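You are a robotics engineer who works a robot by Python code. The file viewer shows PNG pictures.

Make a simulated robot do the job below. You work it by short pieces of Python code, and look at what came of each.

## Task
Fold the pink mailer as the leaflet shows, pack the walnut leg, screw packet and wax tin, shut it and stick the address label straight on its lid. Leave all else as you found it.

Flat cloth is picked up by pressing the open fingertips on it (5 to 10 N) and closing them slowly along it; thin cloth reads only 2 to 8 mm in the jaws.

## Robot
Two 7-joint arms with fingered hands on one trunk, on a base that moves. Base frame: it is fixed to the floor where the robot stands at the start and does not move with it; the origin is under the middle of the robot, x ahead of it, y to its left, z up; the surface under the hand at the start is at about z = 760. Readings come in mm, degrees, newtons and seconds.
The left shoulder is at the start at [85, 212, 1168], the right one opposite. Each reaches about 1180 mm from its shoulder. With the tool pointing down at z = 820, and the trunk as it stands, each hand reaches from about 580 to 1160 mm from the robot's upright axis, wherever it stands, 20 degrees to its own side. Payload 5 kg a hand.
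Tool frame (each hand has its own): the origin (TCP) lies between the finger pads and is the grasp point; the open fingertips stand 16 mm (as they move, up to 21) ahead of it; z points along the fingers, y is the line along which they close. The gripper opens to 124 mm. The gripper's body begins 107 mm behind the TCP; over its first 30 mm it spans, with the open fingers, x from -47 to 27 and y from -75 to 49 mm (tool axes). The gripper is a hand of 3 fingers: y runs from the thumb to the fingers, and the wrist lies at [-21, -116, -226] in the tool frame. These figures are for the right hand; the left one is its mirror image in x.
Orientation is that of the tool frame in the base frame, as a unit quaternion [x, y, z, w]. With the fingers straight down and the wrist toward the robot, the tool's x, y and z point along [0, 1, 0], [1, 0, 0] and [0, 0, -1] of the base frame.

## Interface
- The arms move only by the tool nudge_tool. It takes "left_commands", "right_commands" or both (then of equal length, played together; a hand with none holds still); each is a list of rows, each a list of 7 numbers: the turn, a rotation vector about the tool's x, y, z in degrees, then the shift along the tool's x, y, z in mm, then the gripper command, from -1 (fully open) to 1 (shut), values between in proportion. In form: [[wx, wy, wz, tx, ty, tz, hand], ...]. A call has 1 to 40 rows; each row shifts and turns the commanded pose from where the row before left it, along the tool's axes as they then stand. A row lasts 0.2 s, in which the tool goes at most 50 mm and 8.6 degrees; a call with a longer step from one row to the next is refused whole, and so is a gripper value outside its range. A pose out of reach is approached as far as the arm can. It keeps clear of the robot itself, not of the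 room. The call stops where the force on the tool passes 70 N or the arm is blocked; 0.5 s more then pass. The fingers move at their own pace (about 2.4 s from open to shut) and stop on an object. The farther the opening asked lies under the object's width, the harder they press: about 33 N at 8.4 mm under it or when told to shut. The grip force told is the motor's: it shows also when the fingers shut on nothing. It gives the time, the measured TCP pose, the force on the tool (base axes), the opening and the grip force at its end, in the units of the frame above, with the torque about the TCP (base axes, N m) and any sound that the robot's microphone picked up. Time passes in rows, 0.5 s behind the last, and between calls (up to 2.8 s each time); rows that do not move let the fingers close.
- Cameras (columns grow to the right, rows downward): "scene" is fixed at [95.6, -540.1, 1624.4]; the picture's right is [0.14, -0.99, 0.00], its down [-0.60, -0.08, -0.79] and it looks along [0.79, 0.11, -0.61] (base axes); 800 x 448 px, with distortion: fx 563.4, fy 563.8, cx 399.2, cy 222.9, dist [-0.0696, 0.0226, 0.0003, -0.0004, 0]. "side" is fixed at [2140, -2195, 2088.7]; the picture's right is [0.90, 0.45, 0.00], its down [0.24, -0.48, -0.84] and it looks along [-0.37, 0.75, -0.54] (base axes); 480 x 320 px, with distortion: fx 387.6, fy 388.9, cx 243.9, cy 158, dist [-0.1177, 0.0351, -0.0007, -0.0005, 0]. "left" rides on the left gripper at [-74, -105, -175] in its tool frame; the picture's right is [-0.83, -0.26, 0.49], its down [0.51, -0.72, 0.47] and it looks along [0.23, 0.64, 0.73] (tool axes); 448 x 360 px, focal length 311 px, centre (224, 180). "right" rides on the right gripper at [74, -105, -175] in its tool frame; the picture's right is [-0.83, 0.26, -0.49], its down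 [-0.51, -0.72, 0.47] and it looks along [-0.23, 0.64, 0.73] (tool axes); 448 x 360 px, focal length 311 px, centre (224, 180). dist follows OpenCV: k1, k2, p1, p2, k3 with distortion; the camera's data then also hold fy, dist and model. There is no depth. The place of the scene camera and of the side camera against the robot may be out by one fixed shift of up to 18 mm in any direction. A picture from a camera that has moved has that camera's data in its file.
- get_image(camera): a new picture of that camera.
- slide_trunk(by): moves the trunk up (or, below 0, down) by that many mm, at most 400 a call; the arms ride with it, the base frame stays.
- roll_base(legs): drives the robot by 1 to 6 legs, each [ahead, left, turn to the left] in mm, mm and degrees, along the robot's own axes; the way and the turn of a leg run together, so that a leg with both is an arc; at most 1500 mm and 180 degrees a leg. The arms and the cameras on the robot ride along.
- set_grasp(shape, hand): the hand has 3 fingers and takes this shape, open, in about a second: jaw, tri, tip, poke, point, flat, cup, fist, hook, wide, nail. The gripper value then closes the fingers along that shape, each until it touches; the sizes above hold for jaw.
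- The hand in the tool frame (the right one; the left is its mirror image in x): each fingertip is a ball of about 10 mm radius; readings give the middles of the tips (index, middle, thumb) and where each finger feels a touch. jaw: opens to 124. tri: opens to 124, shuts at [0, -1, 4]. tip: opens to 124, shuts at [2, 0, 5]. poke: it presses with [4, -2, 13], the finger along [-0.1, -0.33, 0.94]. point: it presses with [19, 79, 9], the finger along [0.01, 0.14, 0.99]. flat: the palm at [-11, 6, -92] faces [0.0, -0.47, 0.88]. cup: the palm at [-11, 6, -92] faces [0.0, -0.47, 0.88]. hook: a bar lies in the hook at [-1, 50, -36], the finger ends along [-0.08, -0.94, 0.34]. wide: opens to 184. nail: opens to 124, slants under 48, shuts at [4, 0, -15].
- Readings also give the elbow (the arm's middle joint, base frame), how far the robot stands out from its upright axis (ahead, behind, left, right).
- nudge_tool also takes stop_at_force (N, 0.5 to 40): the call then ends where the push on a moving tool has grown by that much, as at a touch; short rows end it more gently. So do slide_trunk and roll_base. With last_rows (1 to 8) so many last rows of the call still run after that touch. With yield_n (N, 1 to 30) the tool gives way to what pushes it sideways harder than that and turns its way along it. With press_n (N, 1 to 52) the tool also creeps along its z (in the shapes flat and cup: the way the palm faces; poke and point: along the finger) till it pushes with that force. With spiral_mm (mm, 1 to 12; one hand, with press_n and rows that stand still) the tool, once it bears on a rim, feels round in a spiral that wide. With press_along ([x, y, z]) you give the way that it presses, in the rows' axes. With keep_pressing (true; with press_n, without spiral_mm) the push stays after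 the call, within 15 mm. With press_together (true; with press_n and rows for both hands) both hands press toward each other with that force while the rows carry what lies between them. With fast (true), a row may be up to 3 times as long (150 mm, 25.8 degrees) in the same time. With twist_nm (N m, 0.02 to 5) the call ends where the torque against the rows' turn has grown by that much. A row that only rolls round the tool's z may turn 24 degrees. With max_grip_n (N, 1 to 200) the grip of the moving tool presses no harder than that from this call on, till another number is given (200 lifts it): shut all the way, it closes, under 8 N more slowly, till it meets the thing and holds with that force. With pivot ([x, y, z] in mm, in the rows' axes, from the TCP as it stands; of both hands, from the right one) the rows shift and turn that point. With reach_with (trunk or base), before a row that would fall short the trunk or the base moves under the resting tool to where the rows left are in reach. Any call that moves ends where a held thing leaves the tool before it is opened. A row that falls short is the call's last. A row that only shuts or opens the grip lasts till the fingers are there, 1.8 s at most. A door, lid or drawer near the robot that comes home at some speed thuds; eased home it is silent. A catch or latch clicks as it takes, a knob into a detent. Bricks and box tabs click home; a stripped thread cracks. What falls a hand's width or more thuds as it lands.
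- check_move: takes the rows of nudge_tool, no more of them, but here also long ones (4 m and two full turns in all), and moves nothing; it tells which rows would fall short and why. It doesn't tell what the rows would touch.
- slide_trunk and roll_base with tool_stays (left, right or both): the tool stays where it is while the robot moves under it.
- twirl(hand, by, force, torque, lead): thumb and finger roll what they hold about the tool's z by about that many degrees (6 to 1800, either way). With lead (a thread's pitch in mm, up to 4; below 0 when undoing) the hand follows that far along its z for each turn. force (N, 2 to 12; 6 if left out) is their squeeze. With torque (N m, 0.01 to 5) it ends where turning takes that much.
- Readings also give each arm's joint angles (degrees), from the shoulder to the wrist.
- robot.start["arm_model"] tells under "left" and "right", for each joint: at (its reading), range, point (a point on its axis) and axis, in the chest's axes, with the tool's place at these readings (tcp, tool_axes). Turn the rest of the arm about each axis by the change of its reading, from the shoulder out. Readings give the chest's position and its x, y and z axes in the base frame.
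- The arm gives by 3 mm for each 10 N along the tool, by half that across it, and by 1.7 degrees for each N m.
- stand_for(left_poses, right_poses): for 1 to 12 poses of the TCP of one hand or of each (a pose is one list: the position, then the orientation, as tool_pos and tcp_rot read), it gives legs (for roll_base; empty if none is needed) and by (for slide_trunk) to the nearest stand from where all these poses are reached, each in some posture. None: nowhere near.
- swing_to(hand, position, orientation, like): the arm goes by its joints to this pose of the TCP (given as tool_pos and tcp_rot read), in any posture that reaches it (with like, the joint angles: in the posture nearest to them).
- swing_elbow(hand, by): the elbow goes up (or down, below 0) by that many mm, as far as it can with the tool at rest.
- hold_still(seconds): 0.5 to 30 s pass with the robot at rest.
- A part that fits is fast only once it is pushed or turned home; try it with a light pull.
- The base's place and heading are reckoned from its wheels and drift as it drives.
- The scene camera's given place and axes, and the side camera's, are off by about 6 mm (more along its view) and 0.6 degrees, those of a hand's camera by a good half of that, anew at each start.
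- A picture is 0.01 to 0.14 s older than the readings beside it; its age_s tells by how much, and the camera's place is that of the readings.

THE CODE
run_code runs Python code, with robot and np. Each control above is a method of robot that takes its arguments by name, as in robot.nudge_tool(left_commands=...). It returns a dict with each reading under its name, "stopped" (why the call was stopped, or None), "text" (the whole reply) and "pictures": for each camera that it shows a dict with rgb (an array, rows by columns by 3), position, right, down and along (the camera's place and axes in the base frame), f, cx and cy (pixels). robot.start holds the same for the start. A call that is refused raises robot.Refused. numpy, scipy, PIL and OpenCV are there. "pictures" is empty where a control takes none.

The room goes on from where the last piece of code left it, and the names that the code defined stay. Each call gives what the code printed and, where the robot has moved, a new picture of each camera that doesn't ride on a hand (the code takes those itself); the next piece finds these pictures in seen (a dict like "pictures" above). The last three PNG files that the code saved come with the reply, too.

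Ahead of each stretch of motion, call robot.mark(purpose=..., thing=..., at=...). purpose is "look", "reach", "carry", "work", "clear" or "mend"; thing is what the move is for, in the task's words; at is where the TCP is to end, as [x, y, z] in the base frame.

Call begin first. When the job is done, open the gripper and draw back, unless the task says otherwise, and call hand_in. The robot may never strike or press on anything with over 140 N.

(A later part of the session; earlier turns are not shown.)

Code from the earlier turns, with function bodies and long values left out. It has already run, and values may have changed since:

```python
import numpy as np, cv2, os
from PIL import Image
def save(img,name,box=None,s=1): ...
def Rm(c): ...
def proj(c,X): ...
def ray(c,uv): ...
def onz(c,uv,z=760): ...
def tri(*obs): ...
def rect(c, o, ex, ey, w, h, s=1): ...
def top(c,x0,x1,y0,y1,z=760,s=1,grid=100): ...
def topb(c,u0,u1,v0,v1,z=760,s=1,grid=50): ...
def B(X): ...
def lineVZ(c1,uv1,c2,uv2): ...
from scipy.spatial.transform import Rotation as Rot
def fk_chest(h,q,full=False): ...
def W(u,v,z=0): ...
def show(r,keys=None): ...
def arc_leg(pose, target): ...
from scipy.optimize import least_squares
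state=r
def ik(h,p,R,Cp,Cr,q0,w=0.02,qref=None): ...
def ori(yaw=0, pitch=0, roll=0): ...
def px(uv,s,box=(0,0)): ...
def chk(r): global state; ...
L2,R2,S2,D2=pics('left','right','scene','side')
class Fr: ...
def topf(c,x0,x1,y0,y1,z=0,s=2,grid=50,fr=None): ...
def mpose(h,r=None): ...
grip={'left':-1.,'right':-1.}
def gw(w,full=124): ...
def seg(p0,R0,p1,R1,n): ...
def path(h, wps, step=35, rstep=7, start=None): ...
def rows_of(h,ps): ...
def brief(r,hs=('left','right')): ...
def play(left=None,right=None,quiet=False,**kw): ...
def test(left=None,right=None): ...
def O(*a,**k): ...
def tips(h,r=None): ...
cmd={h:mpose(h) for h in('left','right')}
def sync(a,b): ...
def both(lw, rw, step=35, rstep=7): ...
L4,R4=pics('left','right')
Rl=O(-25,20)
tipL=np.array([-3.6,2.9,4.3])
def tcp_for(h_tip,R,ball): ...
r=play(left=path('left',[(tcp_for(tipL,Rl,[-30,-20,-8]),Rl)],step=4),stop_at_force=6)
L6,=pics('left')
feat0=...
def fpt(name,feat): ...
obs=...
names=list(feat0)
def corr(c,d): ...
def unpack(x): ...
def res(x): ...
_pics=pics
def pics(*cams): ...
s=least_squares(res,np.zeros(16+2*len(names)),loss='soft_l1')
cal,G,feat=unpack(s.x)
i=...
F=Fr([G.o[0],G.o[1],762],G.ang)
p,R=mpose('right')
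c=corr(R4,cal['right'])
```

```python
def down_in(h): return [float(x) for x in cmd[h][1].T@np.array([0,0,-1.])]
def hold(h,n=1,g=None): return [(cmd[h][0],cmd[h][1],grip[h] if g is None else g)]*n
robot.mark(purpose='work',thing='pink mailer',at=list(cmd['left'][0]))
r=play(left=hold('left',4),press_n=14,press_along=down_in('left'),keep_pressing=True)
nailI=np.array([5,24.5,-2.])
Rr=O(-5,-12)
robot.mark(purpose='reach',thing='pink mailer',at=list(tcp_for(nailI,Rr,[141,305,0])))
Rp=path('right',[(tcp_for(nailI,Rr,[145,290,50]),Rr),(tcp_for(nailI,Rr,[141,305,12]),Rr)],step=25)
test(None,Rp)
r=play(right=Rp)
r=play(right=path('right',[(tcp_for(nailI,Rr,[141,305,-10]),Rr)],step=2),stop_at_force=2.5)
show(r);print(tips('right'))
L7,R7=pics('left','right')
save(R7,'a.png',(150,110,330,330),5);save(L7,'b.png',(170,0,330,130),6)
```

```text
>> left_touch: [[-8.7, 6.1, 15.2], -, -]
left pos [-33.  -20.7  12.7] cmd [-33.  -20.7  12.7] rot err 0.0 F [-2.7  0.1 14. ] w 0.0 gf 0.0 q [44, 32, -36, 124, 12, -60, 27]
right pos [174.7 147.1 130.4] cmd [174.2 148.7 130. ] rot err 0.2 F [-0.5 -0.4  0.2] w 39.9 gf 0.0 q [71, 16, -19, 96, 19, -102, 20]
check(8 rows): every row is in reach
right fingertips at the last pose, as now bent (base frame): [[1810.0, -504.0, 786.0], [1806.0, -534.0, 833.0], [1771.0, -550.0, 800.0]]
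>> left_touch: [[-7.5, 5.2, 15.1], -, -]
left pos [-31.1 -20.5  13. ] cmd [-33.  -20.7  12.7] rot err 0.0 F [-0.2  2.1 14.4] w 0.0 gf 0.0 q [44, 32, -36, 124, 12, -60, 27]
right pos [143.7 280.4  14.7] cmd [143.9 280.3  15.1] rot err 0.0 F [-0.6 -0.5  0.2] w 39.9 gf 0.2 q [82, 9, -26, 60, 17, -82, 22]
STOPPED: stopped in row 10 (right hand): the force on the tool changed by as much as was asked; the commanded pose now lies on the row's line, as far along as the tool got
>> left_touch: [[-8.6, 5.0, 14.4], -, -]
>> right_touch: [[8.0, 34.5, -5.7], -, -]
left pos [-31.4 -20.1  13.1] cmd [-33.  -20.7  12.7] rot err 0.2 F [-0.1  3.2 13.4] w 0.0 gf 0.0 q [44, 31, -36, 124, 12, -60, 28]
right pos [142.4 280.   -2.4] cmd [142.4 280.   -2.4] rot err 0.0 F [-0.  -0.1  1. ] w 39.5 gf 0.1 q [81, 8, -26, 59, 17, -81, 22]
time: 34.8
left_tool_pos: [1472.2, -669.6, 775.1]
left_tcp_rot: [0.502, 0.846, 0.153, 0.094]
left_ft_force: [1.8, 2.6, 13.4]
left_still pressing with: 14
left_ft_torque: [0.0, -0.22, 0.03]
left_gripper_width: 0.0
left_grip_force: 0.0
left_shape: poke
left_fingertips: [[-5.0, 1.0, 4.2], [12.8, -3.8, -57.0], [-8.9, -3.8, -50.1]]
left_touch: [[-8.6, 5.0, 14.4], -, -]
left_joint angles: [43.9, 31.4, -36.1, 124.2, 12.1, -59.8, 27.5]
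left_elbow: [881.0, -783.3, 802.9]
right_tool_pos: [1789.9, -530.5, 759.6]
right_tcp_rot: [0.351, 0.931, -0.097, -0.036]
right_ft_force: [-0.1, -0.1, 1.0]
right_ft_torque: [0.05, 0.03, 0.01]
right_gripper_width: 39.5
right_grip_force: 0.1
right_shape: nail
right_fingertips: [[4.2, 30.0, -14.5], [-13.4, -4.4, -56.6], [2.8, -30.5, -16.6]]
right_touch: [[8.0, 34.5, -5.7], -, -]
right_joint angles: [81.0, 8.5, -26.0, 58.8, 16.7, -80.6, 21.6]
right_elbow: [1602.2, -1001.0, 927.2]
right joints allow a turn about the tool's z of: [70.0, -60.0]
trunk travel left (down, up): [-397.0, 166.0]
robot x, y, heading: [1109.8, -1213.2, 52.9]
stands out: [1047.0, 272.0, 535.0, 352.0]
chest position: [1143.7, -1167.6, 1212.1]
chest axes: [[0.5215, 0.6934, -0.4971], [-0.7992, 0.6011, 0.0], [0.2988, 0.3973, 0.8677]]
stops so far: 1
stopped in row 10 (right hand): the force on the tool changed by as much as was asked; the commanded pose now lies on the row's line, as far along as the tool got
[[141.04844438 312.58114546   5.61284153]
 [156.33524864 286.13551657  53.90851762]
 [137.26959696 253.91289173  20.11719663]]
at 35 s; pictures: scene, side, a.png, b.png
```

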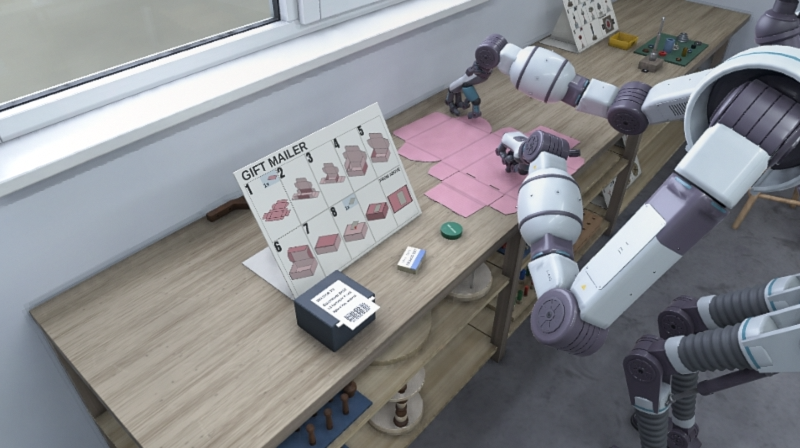

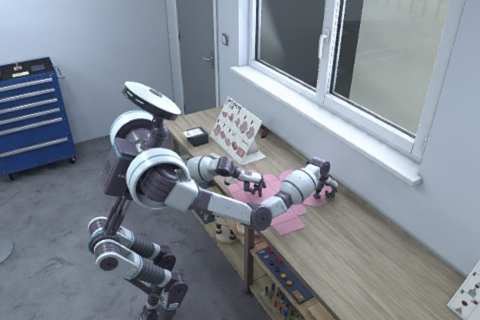

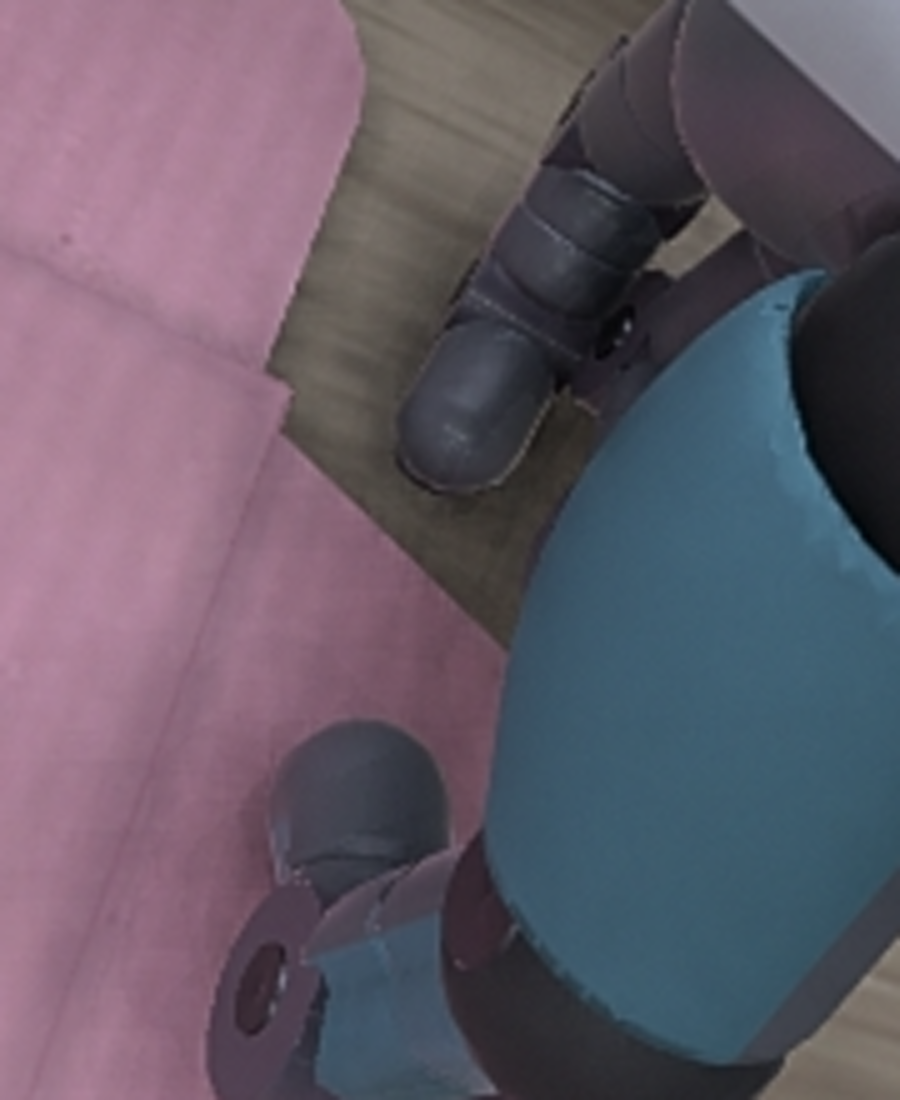

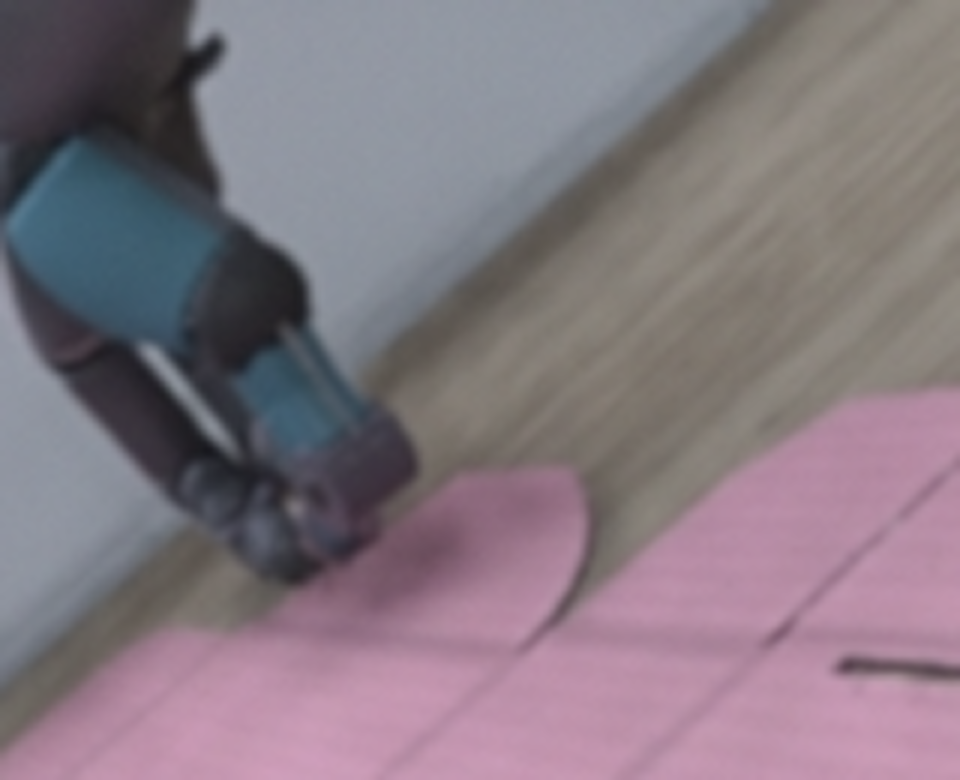

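```python
ballI=np.array([4.2,30,-14.5])
b0=F.l(cmd['right'][0]+cmd['right'][1]@ballI)
Rr=O(-10,-4)
robot.mark(purpose='work',thing='pink mailer',at=list(tcp_for(ballI,Rr,b0+[-3,-17,0])))
Rp=path('right',[(tcp_for(ballI,Rr,b0+[0,-3,0.5]),Rr,None,4),(tcp_for(ballI,Rr,b0+[-3,-17,0.5]),Rr,None,6)])
r=play(right=Rp+[Rp[-1]],press_n=3,press_along=[0,0.07,1])
print(tips('right'),r['right_fingertips'])
L8,R8=pics('left','right')
save(R8,'a.png',(150,110,330,330),5);save(L8,'b.png',(170,0,330,130),6)
```

```text
>> left_touch: [[-8.1, 4.0, 12.9], -, -]
>> right_touch: [[7.8, 26.7, -4.5], -, -]
left pos [-32.2 -20.6  11.5] cmd [-33.  -20.7  12.7] rot err 0.2 F [-2.4  0.7 15.1] w 0.0 gf 0.1 q [44, 31, -36, 124, 12, -60, 27]
right pos [138.9 265.7  -3.3] cmd [138.9 265.7  -3.3] rot err 0.0 F [1.9 4.7 2.6] w 42.1 gf 0.1 q [75, 10, -27, 70, 10, -79, 30]
[[141.05045505 298.40769616   8.55602456]
 [151.80959939 262.79821382  53.49804922]
 [130.94609625 237.34419206  15.28212306]] [[3.5, 31.7, -14.0], [-13.4, -4.4, -56.6], [2.8, -30.5, -16.6]]
at 38 s; pictures: scene, side, a.png, b.png
```

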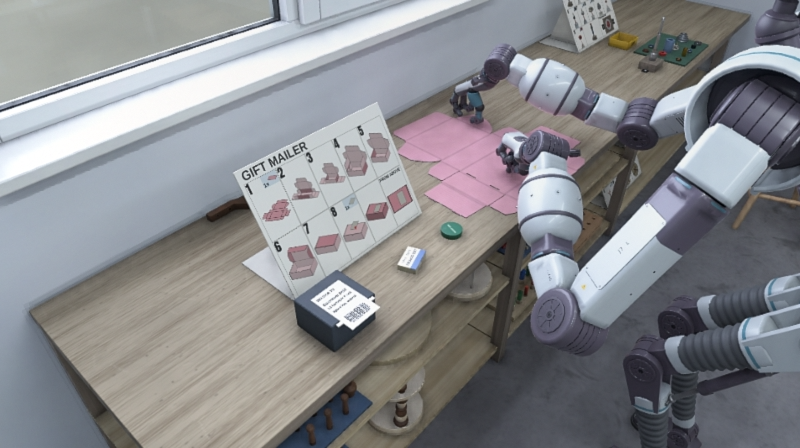

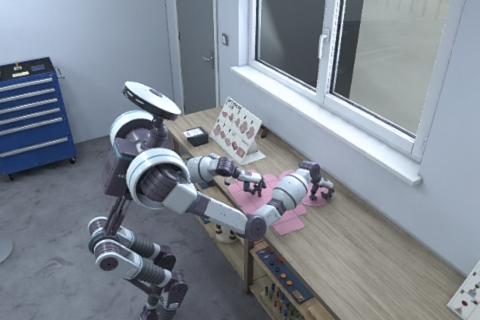

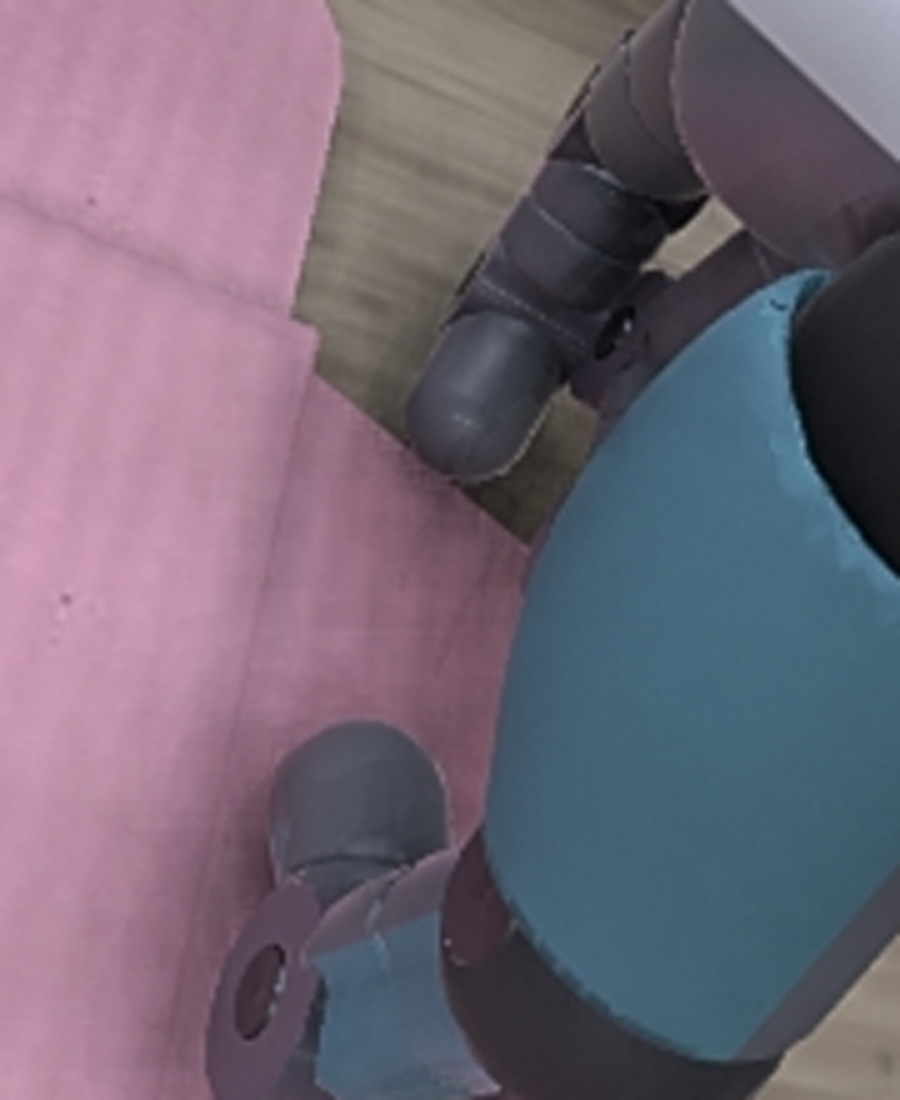

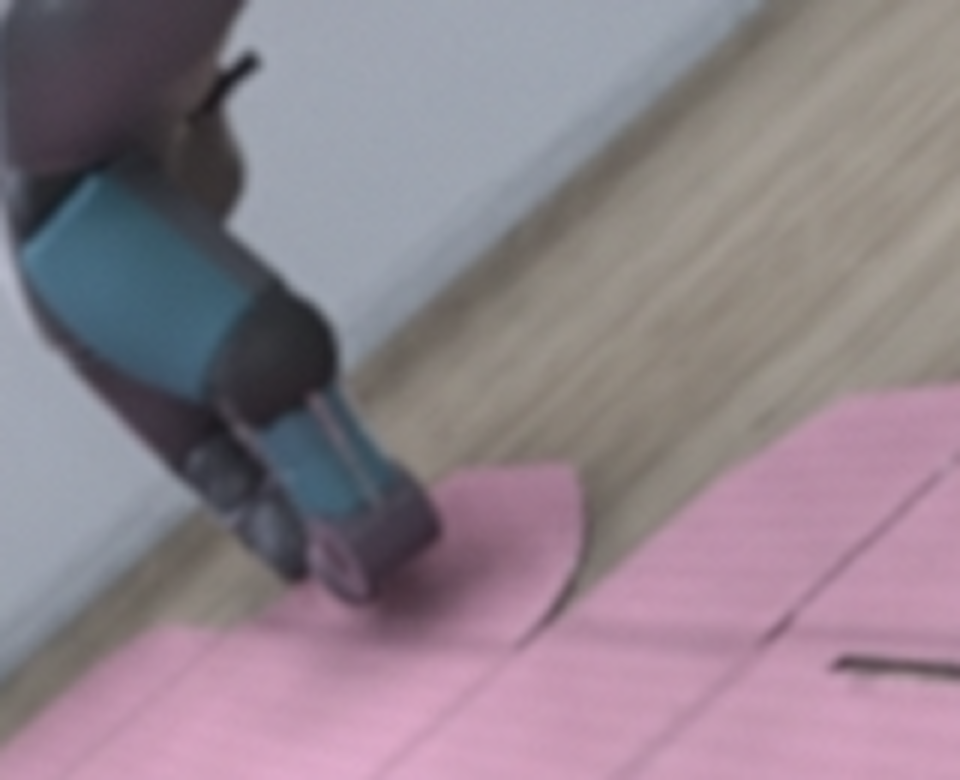

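```python
p0,R0=cmd['right']
Rp=path('right',[(p0+F.R@np.array([0,-1.5,8]),R0,None,3),(p0+F.R@np.array([0,-3,22]),R0,None,3)])
r=play(right=Rp+[Rp[-1]]*2)
print(tips('right'),r['right_fingertips'])
L8,R8=pics('left','right')
save(R8,'a.png',(150,110,330,330),5);save(L8,'b.png',(170,0,330,130),6)
```

```text
>> left_touch: [[-8.2, 2.9, 14.3], -, -]
>> right_touch: [[7.4, 25.7, -5.2], -, -]
left pos [-31.8 -21.8  12.5] cmd [-33.  -20.7  12.7] rot err 0.2 F [-1.7 -3.  16.3] w 0.0 gf 0.0 q [44, 32, -36, 124, 12, -60, 27]
right pos [138.3 263.7  16.2] cmd [138.9 262.7  18.7] rot err 0.5 F [2.4 8.  0.2] w 40.5 gf 0.0 q [76, 12, -30, 72, 12, -81, 33]
[[139.89133533 295.02521845  29.41057244]
 [151.19014653 260.52126107  72.99019831]
 [130.09379374 235.32720071  34.72986348]] [[4.1, 30.2, -15.2], [-13.4, -4.4, -56.6], [2.8, -30.5, -16.6]]
at 39 s; pictures: scene, side, a.png, b.png
```

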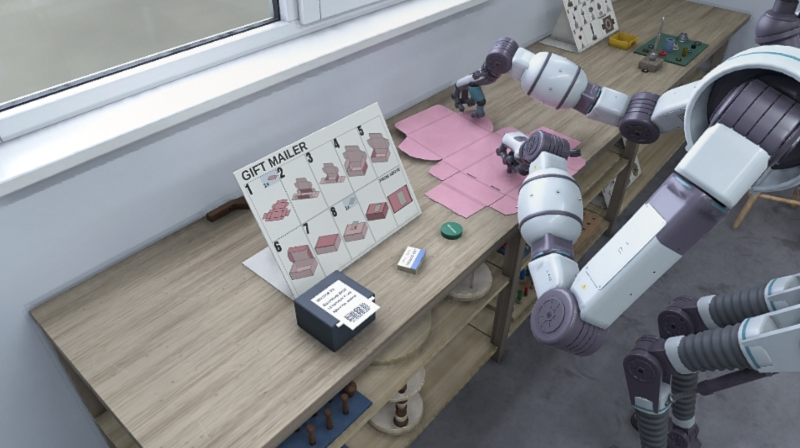

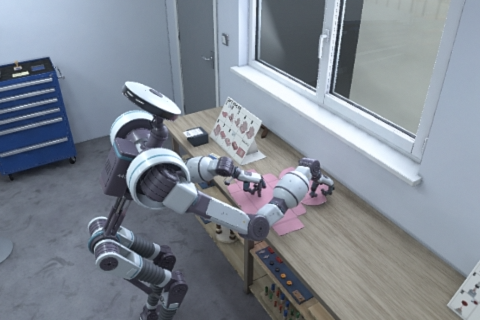

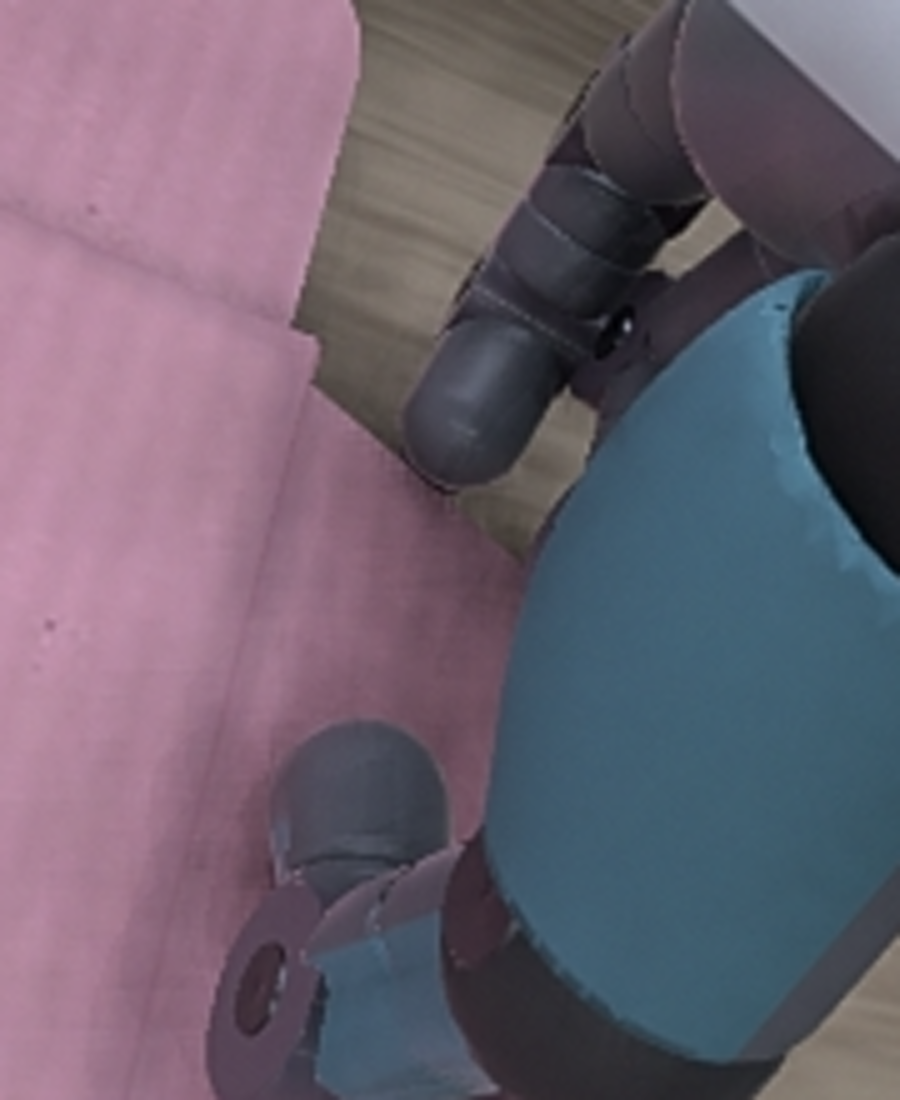

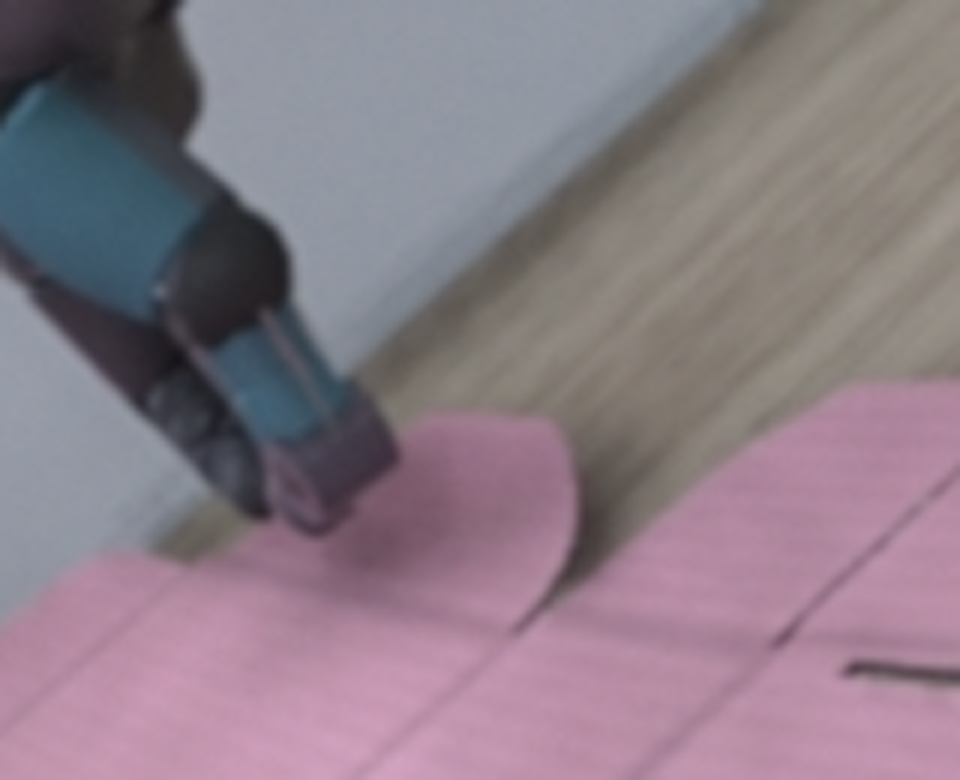

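```python
nailI=np.array([5,25,-4.5])
def tool_pt(h,t,meas=True):
    p,R=mpose(h) if meas else cmd[h];return F.l(p+R@np.array(t,float))
def arc_back(a1,pitch0,pitch1,n,force=6,yaw=-10):
    q=tool_pt('right',nailI,False);rad=np.hypot(q[1]-78,q[2]+1);a0=np.degrees(np.arctan2(q[2]+1,q[1]-78))
    ps=[]
    for t in np.arange(1,n+1)/n:
        a=np.radians(a0+(a1-a0)*t);R=O(yaw,pitch0+(pitch1-pitch0)*t)
        ps.append((tcp_for(nailI,R,[q[0],78+rad*np.cos(a),-1+rad*np.sin(a)]),R,grip['right']))
    am=np.radians((a0+a1)/2);d=O(yaw,(pitch0+pitch1)/2).T@F.R@np.array([0,-np.cos(am),-np.sin(am)])
    r=play(right=ps,press_n=force,press_along=[float(x) for x in d])
    q=tool_pt('right',nailI);print('from',round(a0,1),round(rad,1),'to',np.degrees(np.arctan2(q[2]+1,q[1]-78)).round(1),np.hypot(q[1]-78,q[2]+1).round(1))
    return r
robot.mark(purpose='work',thing='pink mailer back wall',at=list(F.w([138,130,205])))
r=arc_back(28,-4,0,10)
L8,R8=pics('left','right')
save(R8,'a.png',None,2);save(L8,'b.png',None,2)
```

```text
>> left_touch: [[-6.5, 6.9, 14.1], -, -]
left pos [-32.5 -22.2  12.2] cmd [-33.  -20.7  12.7] rot err 0.2 F [-2.8 -4.8 12.4] w 0.0 gf 0.1 q [44, 32, -36, 124, 12, -60, 27]
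right pos [137.8 239.5  92.2] cmd [137.8 239.5  92.2] rot err 0.0 F [-0.7 -0.   0.9] w 37.5 gf 0.2 q [76, 14, -29, 83, 12, -88, 33]
from 6.1 211.7 to 27.5 210.9
at 42 s; pictures: scene, side, a.png, b.png
```

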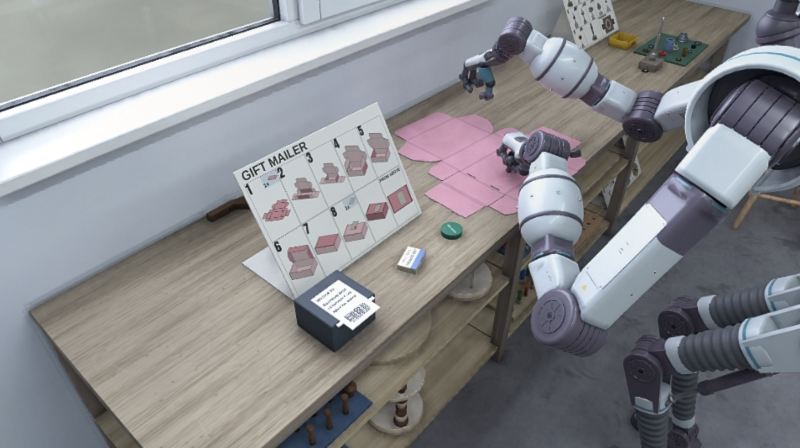

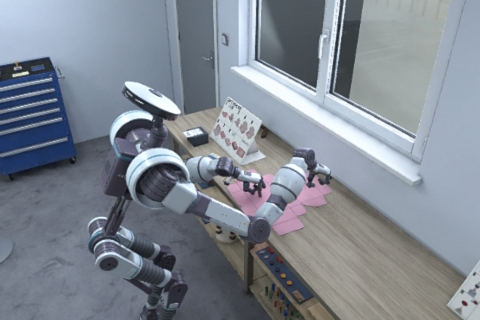

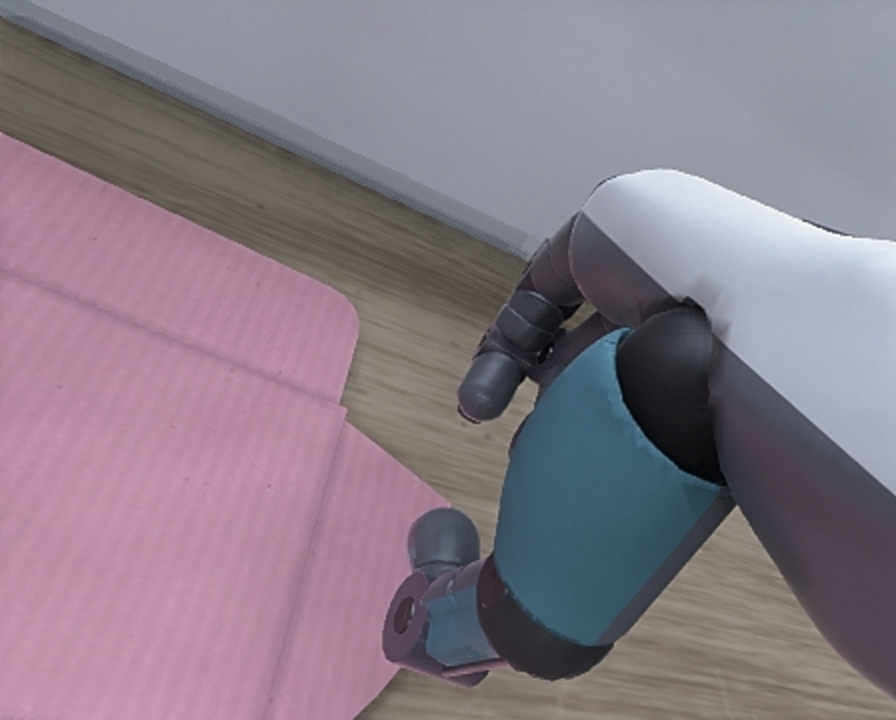

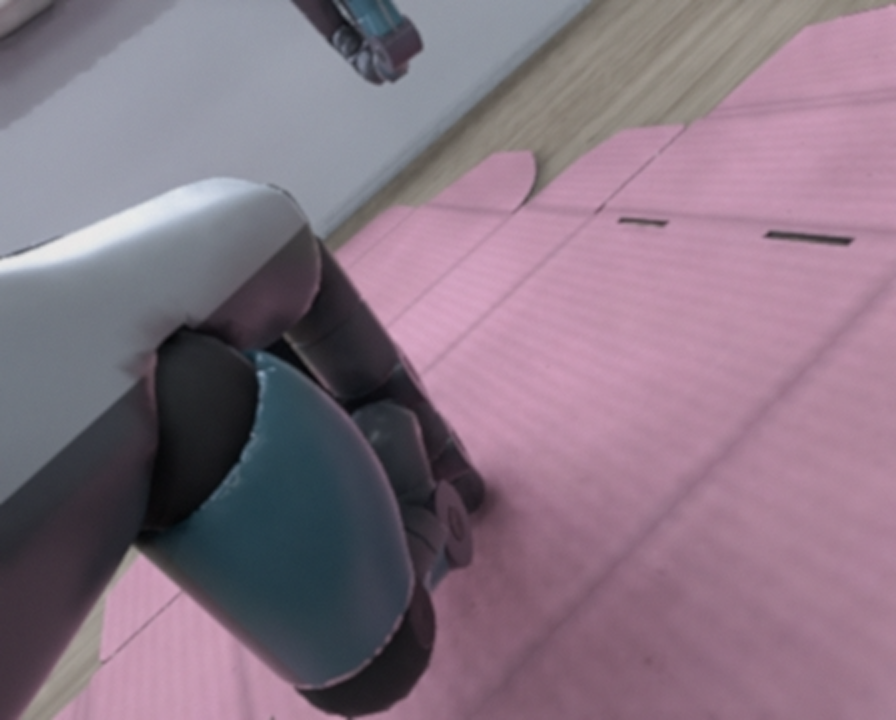

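```python
cmd['right']=mpose('right');cmd['left']=mpose('left')
p0,R0=cmd['left']
robot.mark(purpose='carry',thing='pink mailer',at=list(p0+F.R@np.array([0,-46,0])))
Lp=path('left',[(p0+F.R@np.array([0,-46,0]),R0)],step=6)
r=play(left=Lp,press_n=8,press_along=down_in('left'))
L9,R9,S9=pics('left','right','scene')
save(L9,'a.png',None,2.5);save(R9,'b.png',None,2.5)
Image.fromarray(np.hstack([topf(L9,-100,300,-200,400,s=1.5),topf(R9,-100,300,-200,400,s=1.5)])).save('c.png')
```

```text
>> left_touch: [[-6.2, 7.0, 14.4], -, -]
left pos [-30.6 -67.1  12.1] cmd [-30.6 -67.1  12.1] rot err 0.0 F [ 0.3  3.8 10.6] w 0.0 gf 0.1 q [39, 32, -36, 130, 9, -61, 29]
right pos [138.2 239.9  90.1] cmd [137.8 239.5  92.2] rot err 0.1 F [-0.3 -0.1  0.5] w 39.8 gf 0.0 q [76, 14, -29, 83, 12, -88, 33]
at 44 s; pictures: scene, side, a.png, b.png, c.png
```

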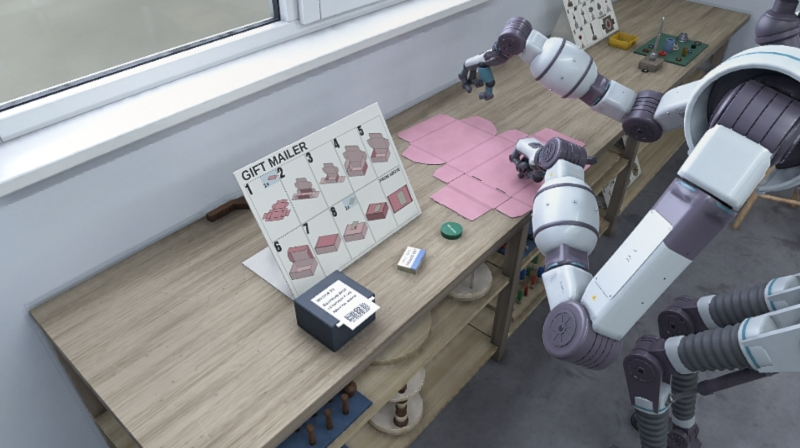

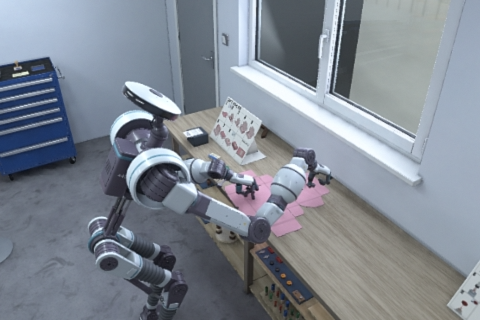

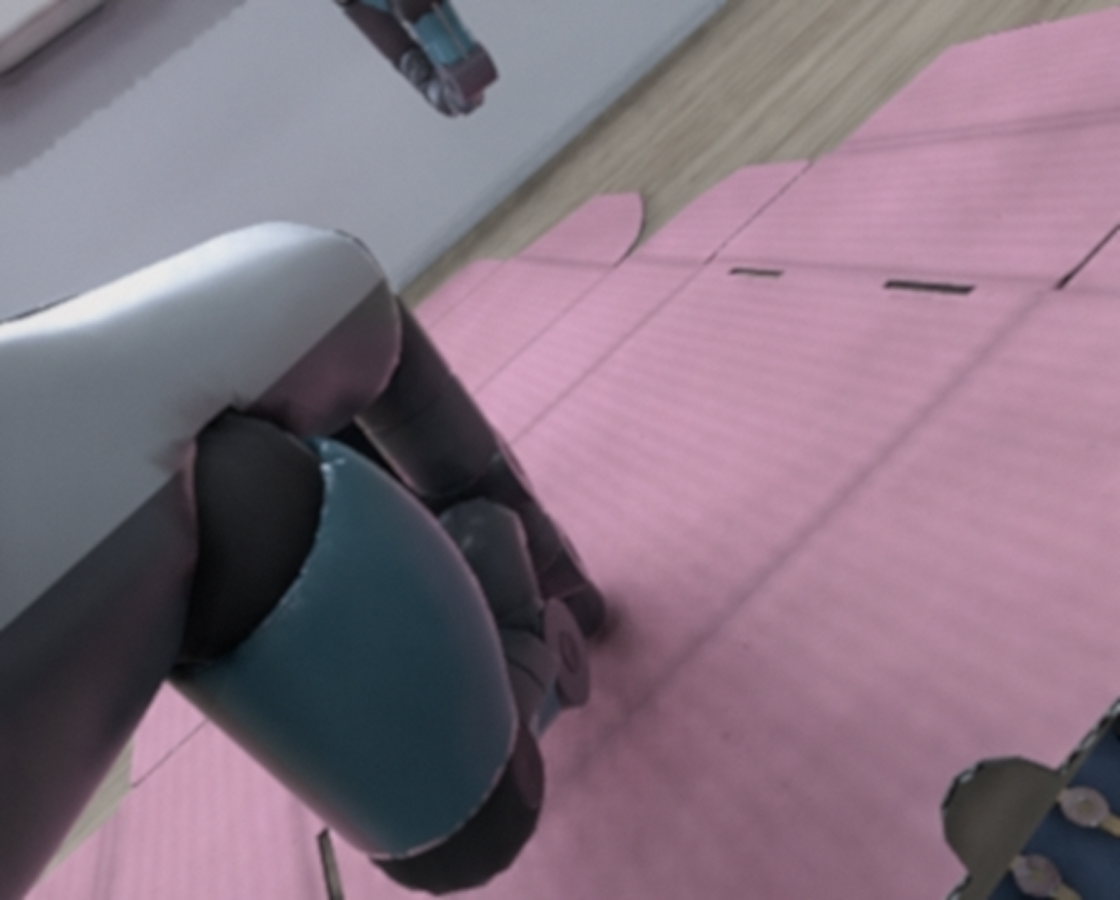

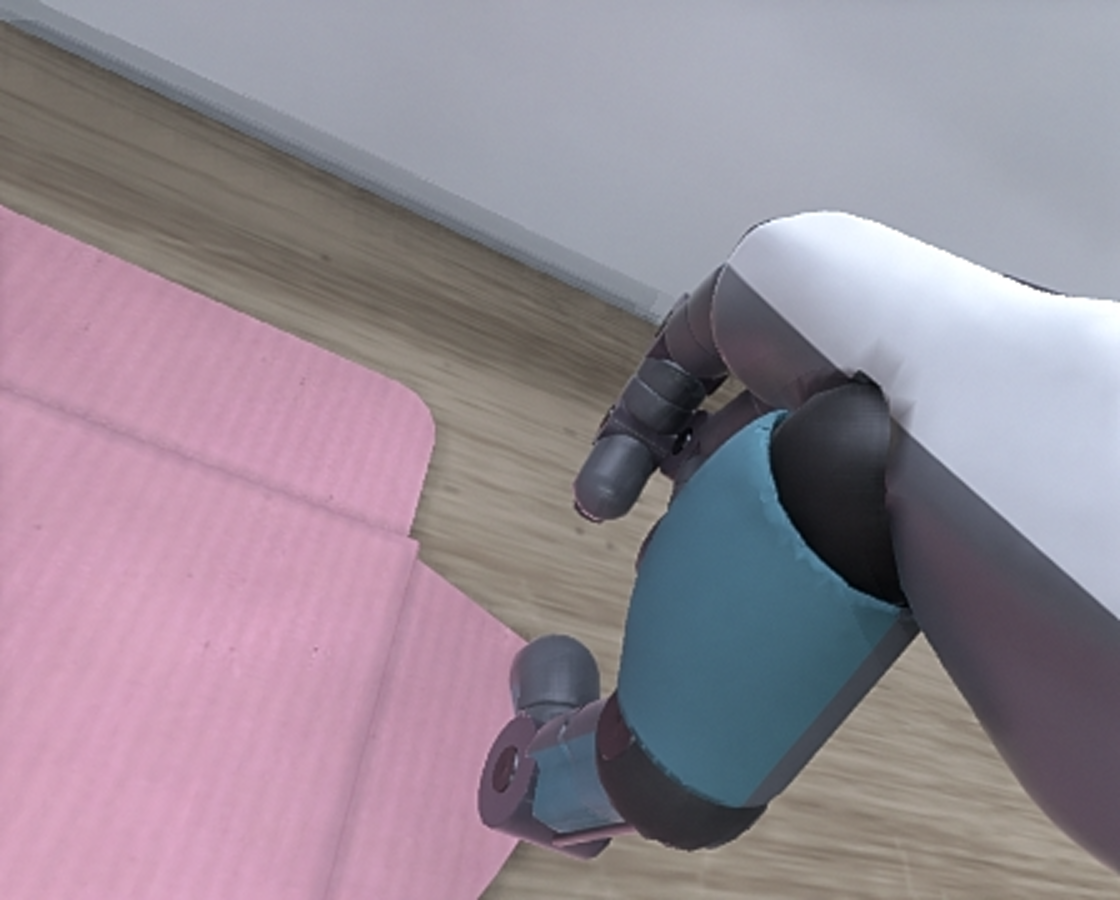

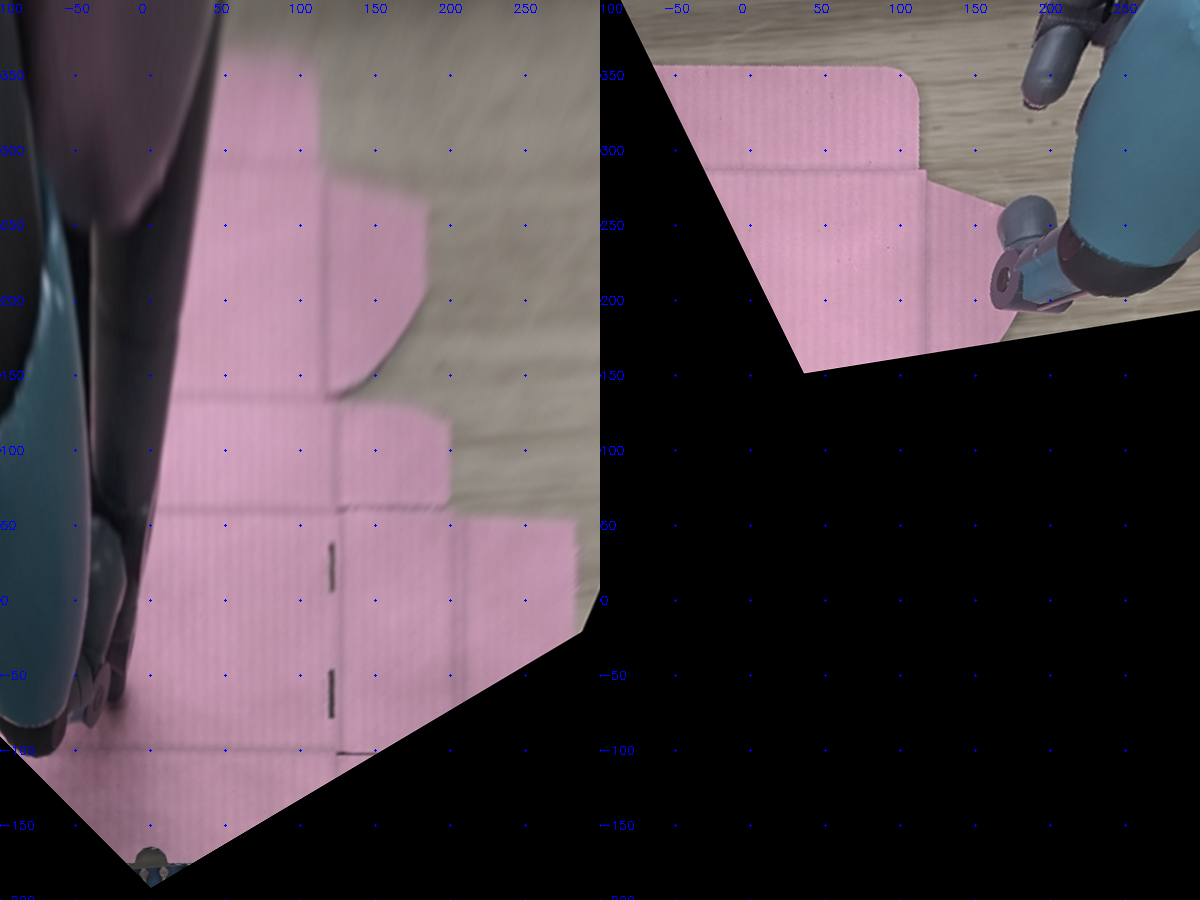

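```python
tipL=np.array([-4.,1.5,4.3])
b0=tool_pt('left',tipL);R1=O(-25,34)
Lp=path('left',[(tcp_for(tipL,R1,b0+[0,0,0]),R1,None,4),(tcp_for(tipL,R1,b0+[0,-23,0]),R1,None,5)])
robot.mark(purpose='carry',thing='pink mailer',at=list(Lp[-1][0]))
r=play(left=Lp,press_n=6,press_along=[float(x) for x in O(-25,30).T@np.array([0,0,-1.])])
L9,R9,S9=pics('left','right','scene')
save(L9,'a.png',None,2.5)
Image.fromarray(np.hstack([topf(L9,-100,300,-220,400,s=1.5),topf(R9,-100,300,-220,400,s=1.5)])).save('c.png')
```

```text
>> left_touch: [[-4.9, 0.4, 11.0], -, -]
left pos [-31.6 -90.6   9.8] cmd [-31.6 -90.6   9.8] rot err 0.0 F [-0.4  3.4  6.1] w 0.0 gf 0.0 q [27, 32, -32, 132, -5, -44, 31]
right pos [138.2 240.1  89.9] cmd [137.8 239.5  92.2] rot err 0.1 F [ 0.1 -0.4 -0.1] w 39.8 gf 0.0 q [76, 14, -29, 83, 12, -88, 33]
at 46 s; pictures: scene, side, a.png, c.png
```

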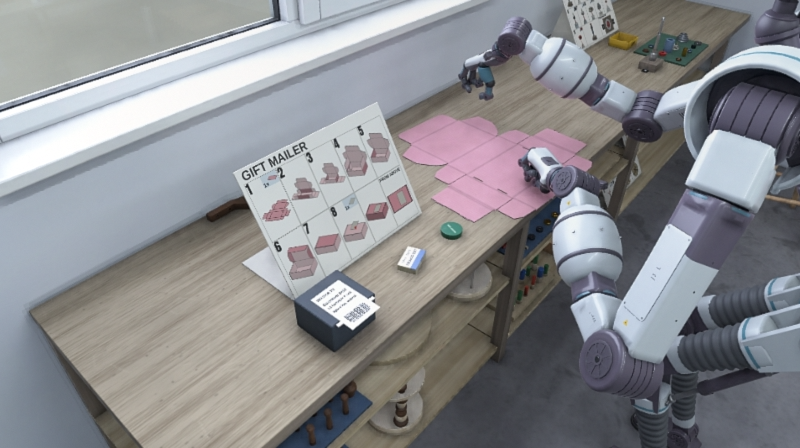

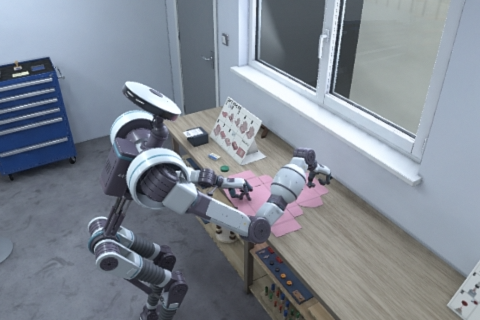

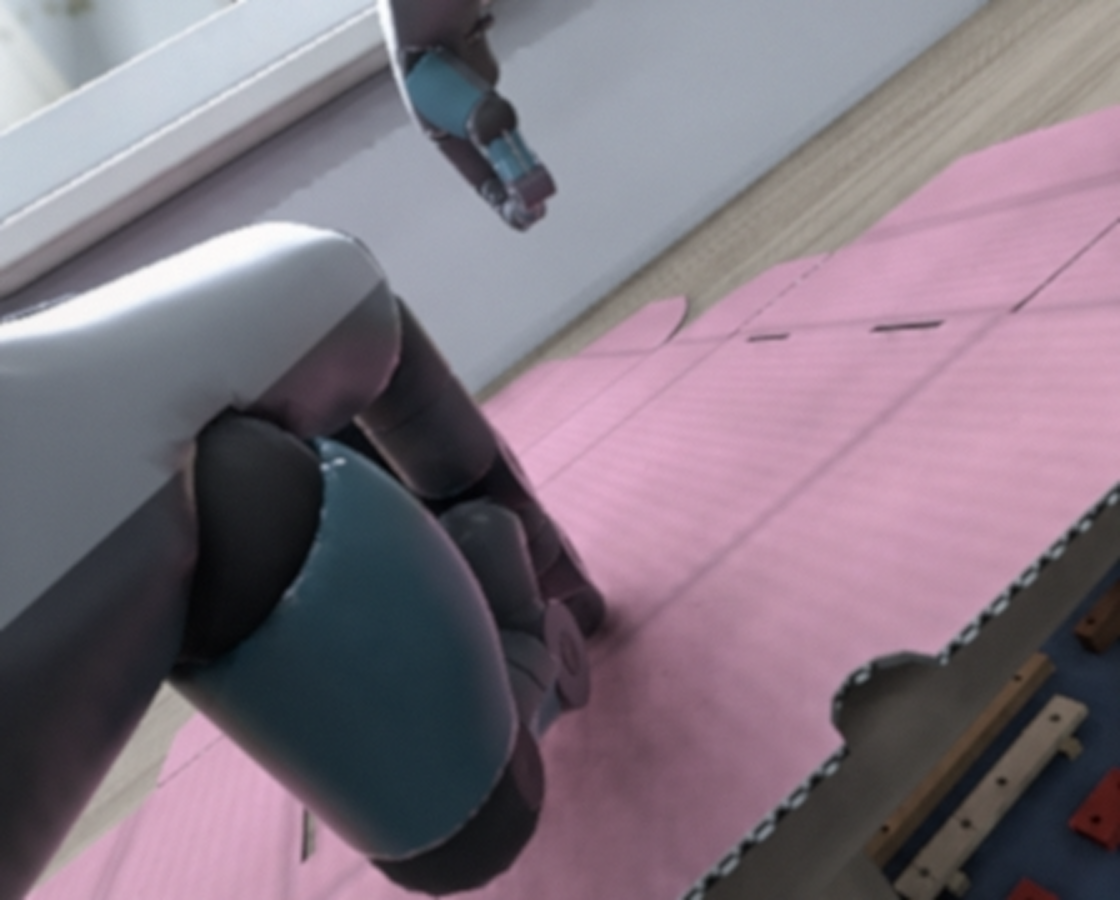

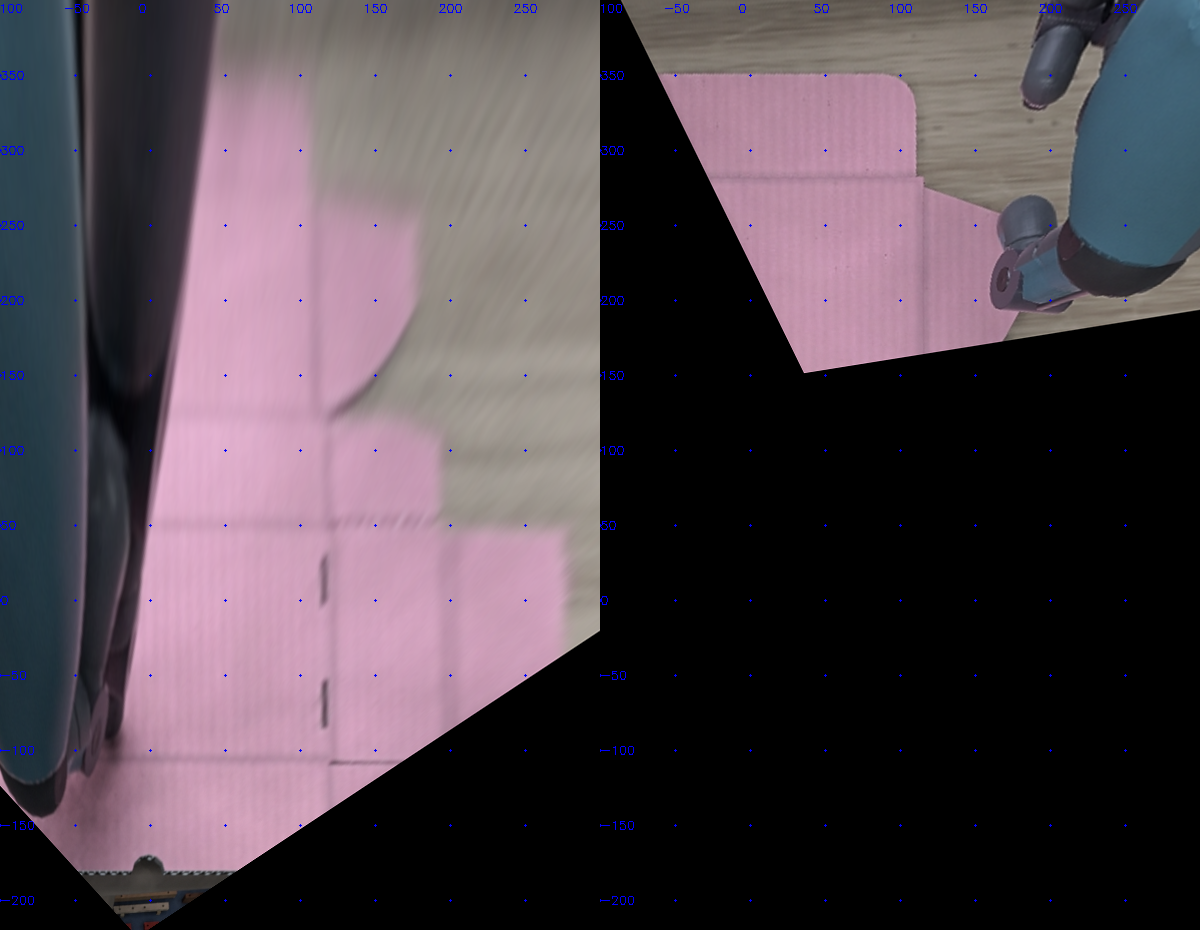

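```python
F=Fr(F.w([-1,-27.3,0]),F.ang+0.1)
robot.mark(purpose='reach',thing='pink mailer front wall',at=list(F.w([85,-125,15])))
r=chk(robot.set_grasp(shape='jaw',hand='right'));grip['right']=-1
cmd['right']=mpose('right');cmd['left']=mpose('left')
thR=np.array([0,-45,3.])
Rl=O(-65,10);Rr=O(5,55)
b0=tool_pt('left',tipL)
Lp,Rp=both([(tcp_for(tipL,O(-30,30),b0+[0,10,25]),O(-30,30)),(tcp_for(tipL,Rl,[-45,15,35]),Rl),(tcp_for(tipL,Rl,[-45,15,18]),Rl)],
           [(F.w([160,170,100]),O(0,8),gw(70)),(F.w([130,-110,85]),O(5,40)),(tcp_for(thR,Rr,[85,-185,-15]),Rr)],step=40)
test(Lp,Rp)
```

```text
>> left_touch: [[-3.7, -0.9, 11.1], -, -]
check(14 rows): right hand would fall short: row 11 (row 11: joint 4 at its end (1 is at the shoulder); short by 13.0 mm and 1.0 degrees; another posture of the arm reaches the last pose; with reach_with the robot looks for a place from which the rows are in reach)
left fingertips at the last pose, as now bent (base frame): [[1467.0, -655.0, 776.0], [1452.0, -634.0, 836.0], [1449.0, -655.0, 829.0]]
right fingertips at the last pose, as now bent (base frame): [[1479.0, -833.0, 842.0], [1499.0, -846.0, 838.0], [1442.0, -907.0, 727.0]]
at 47 s; pictures: scene, side
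```

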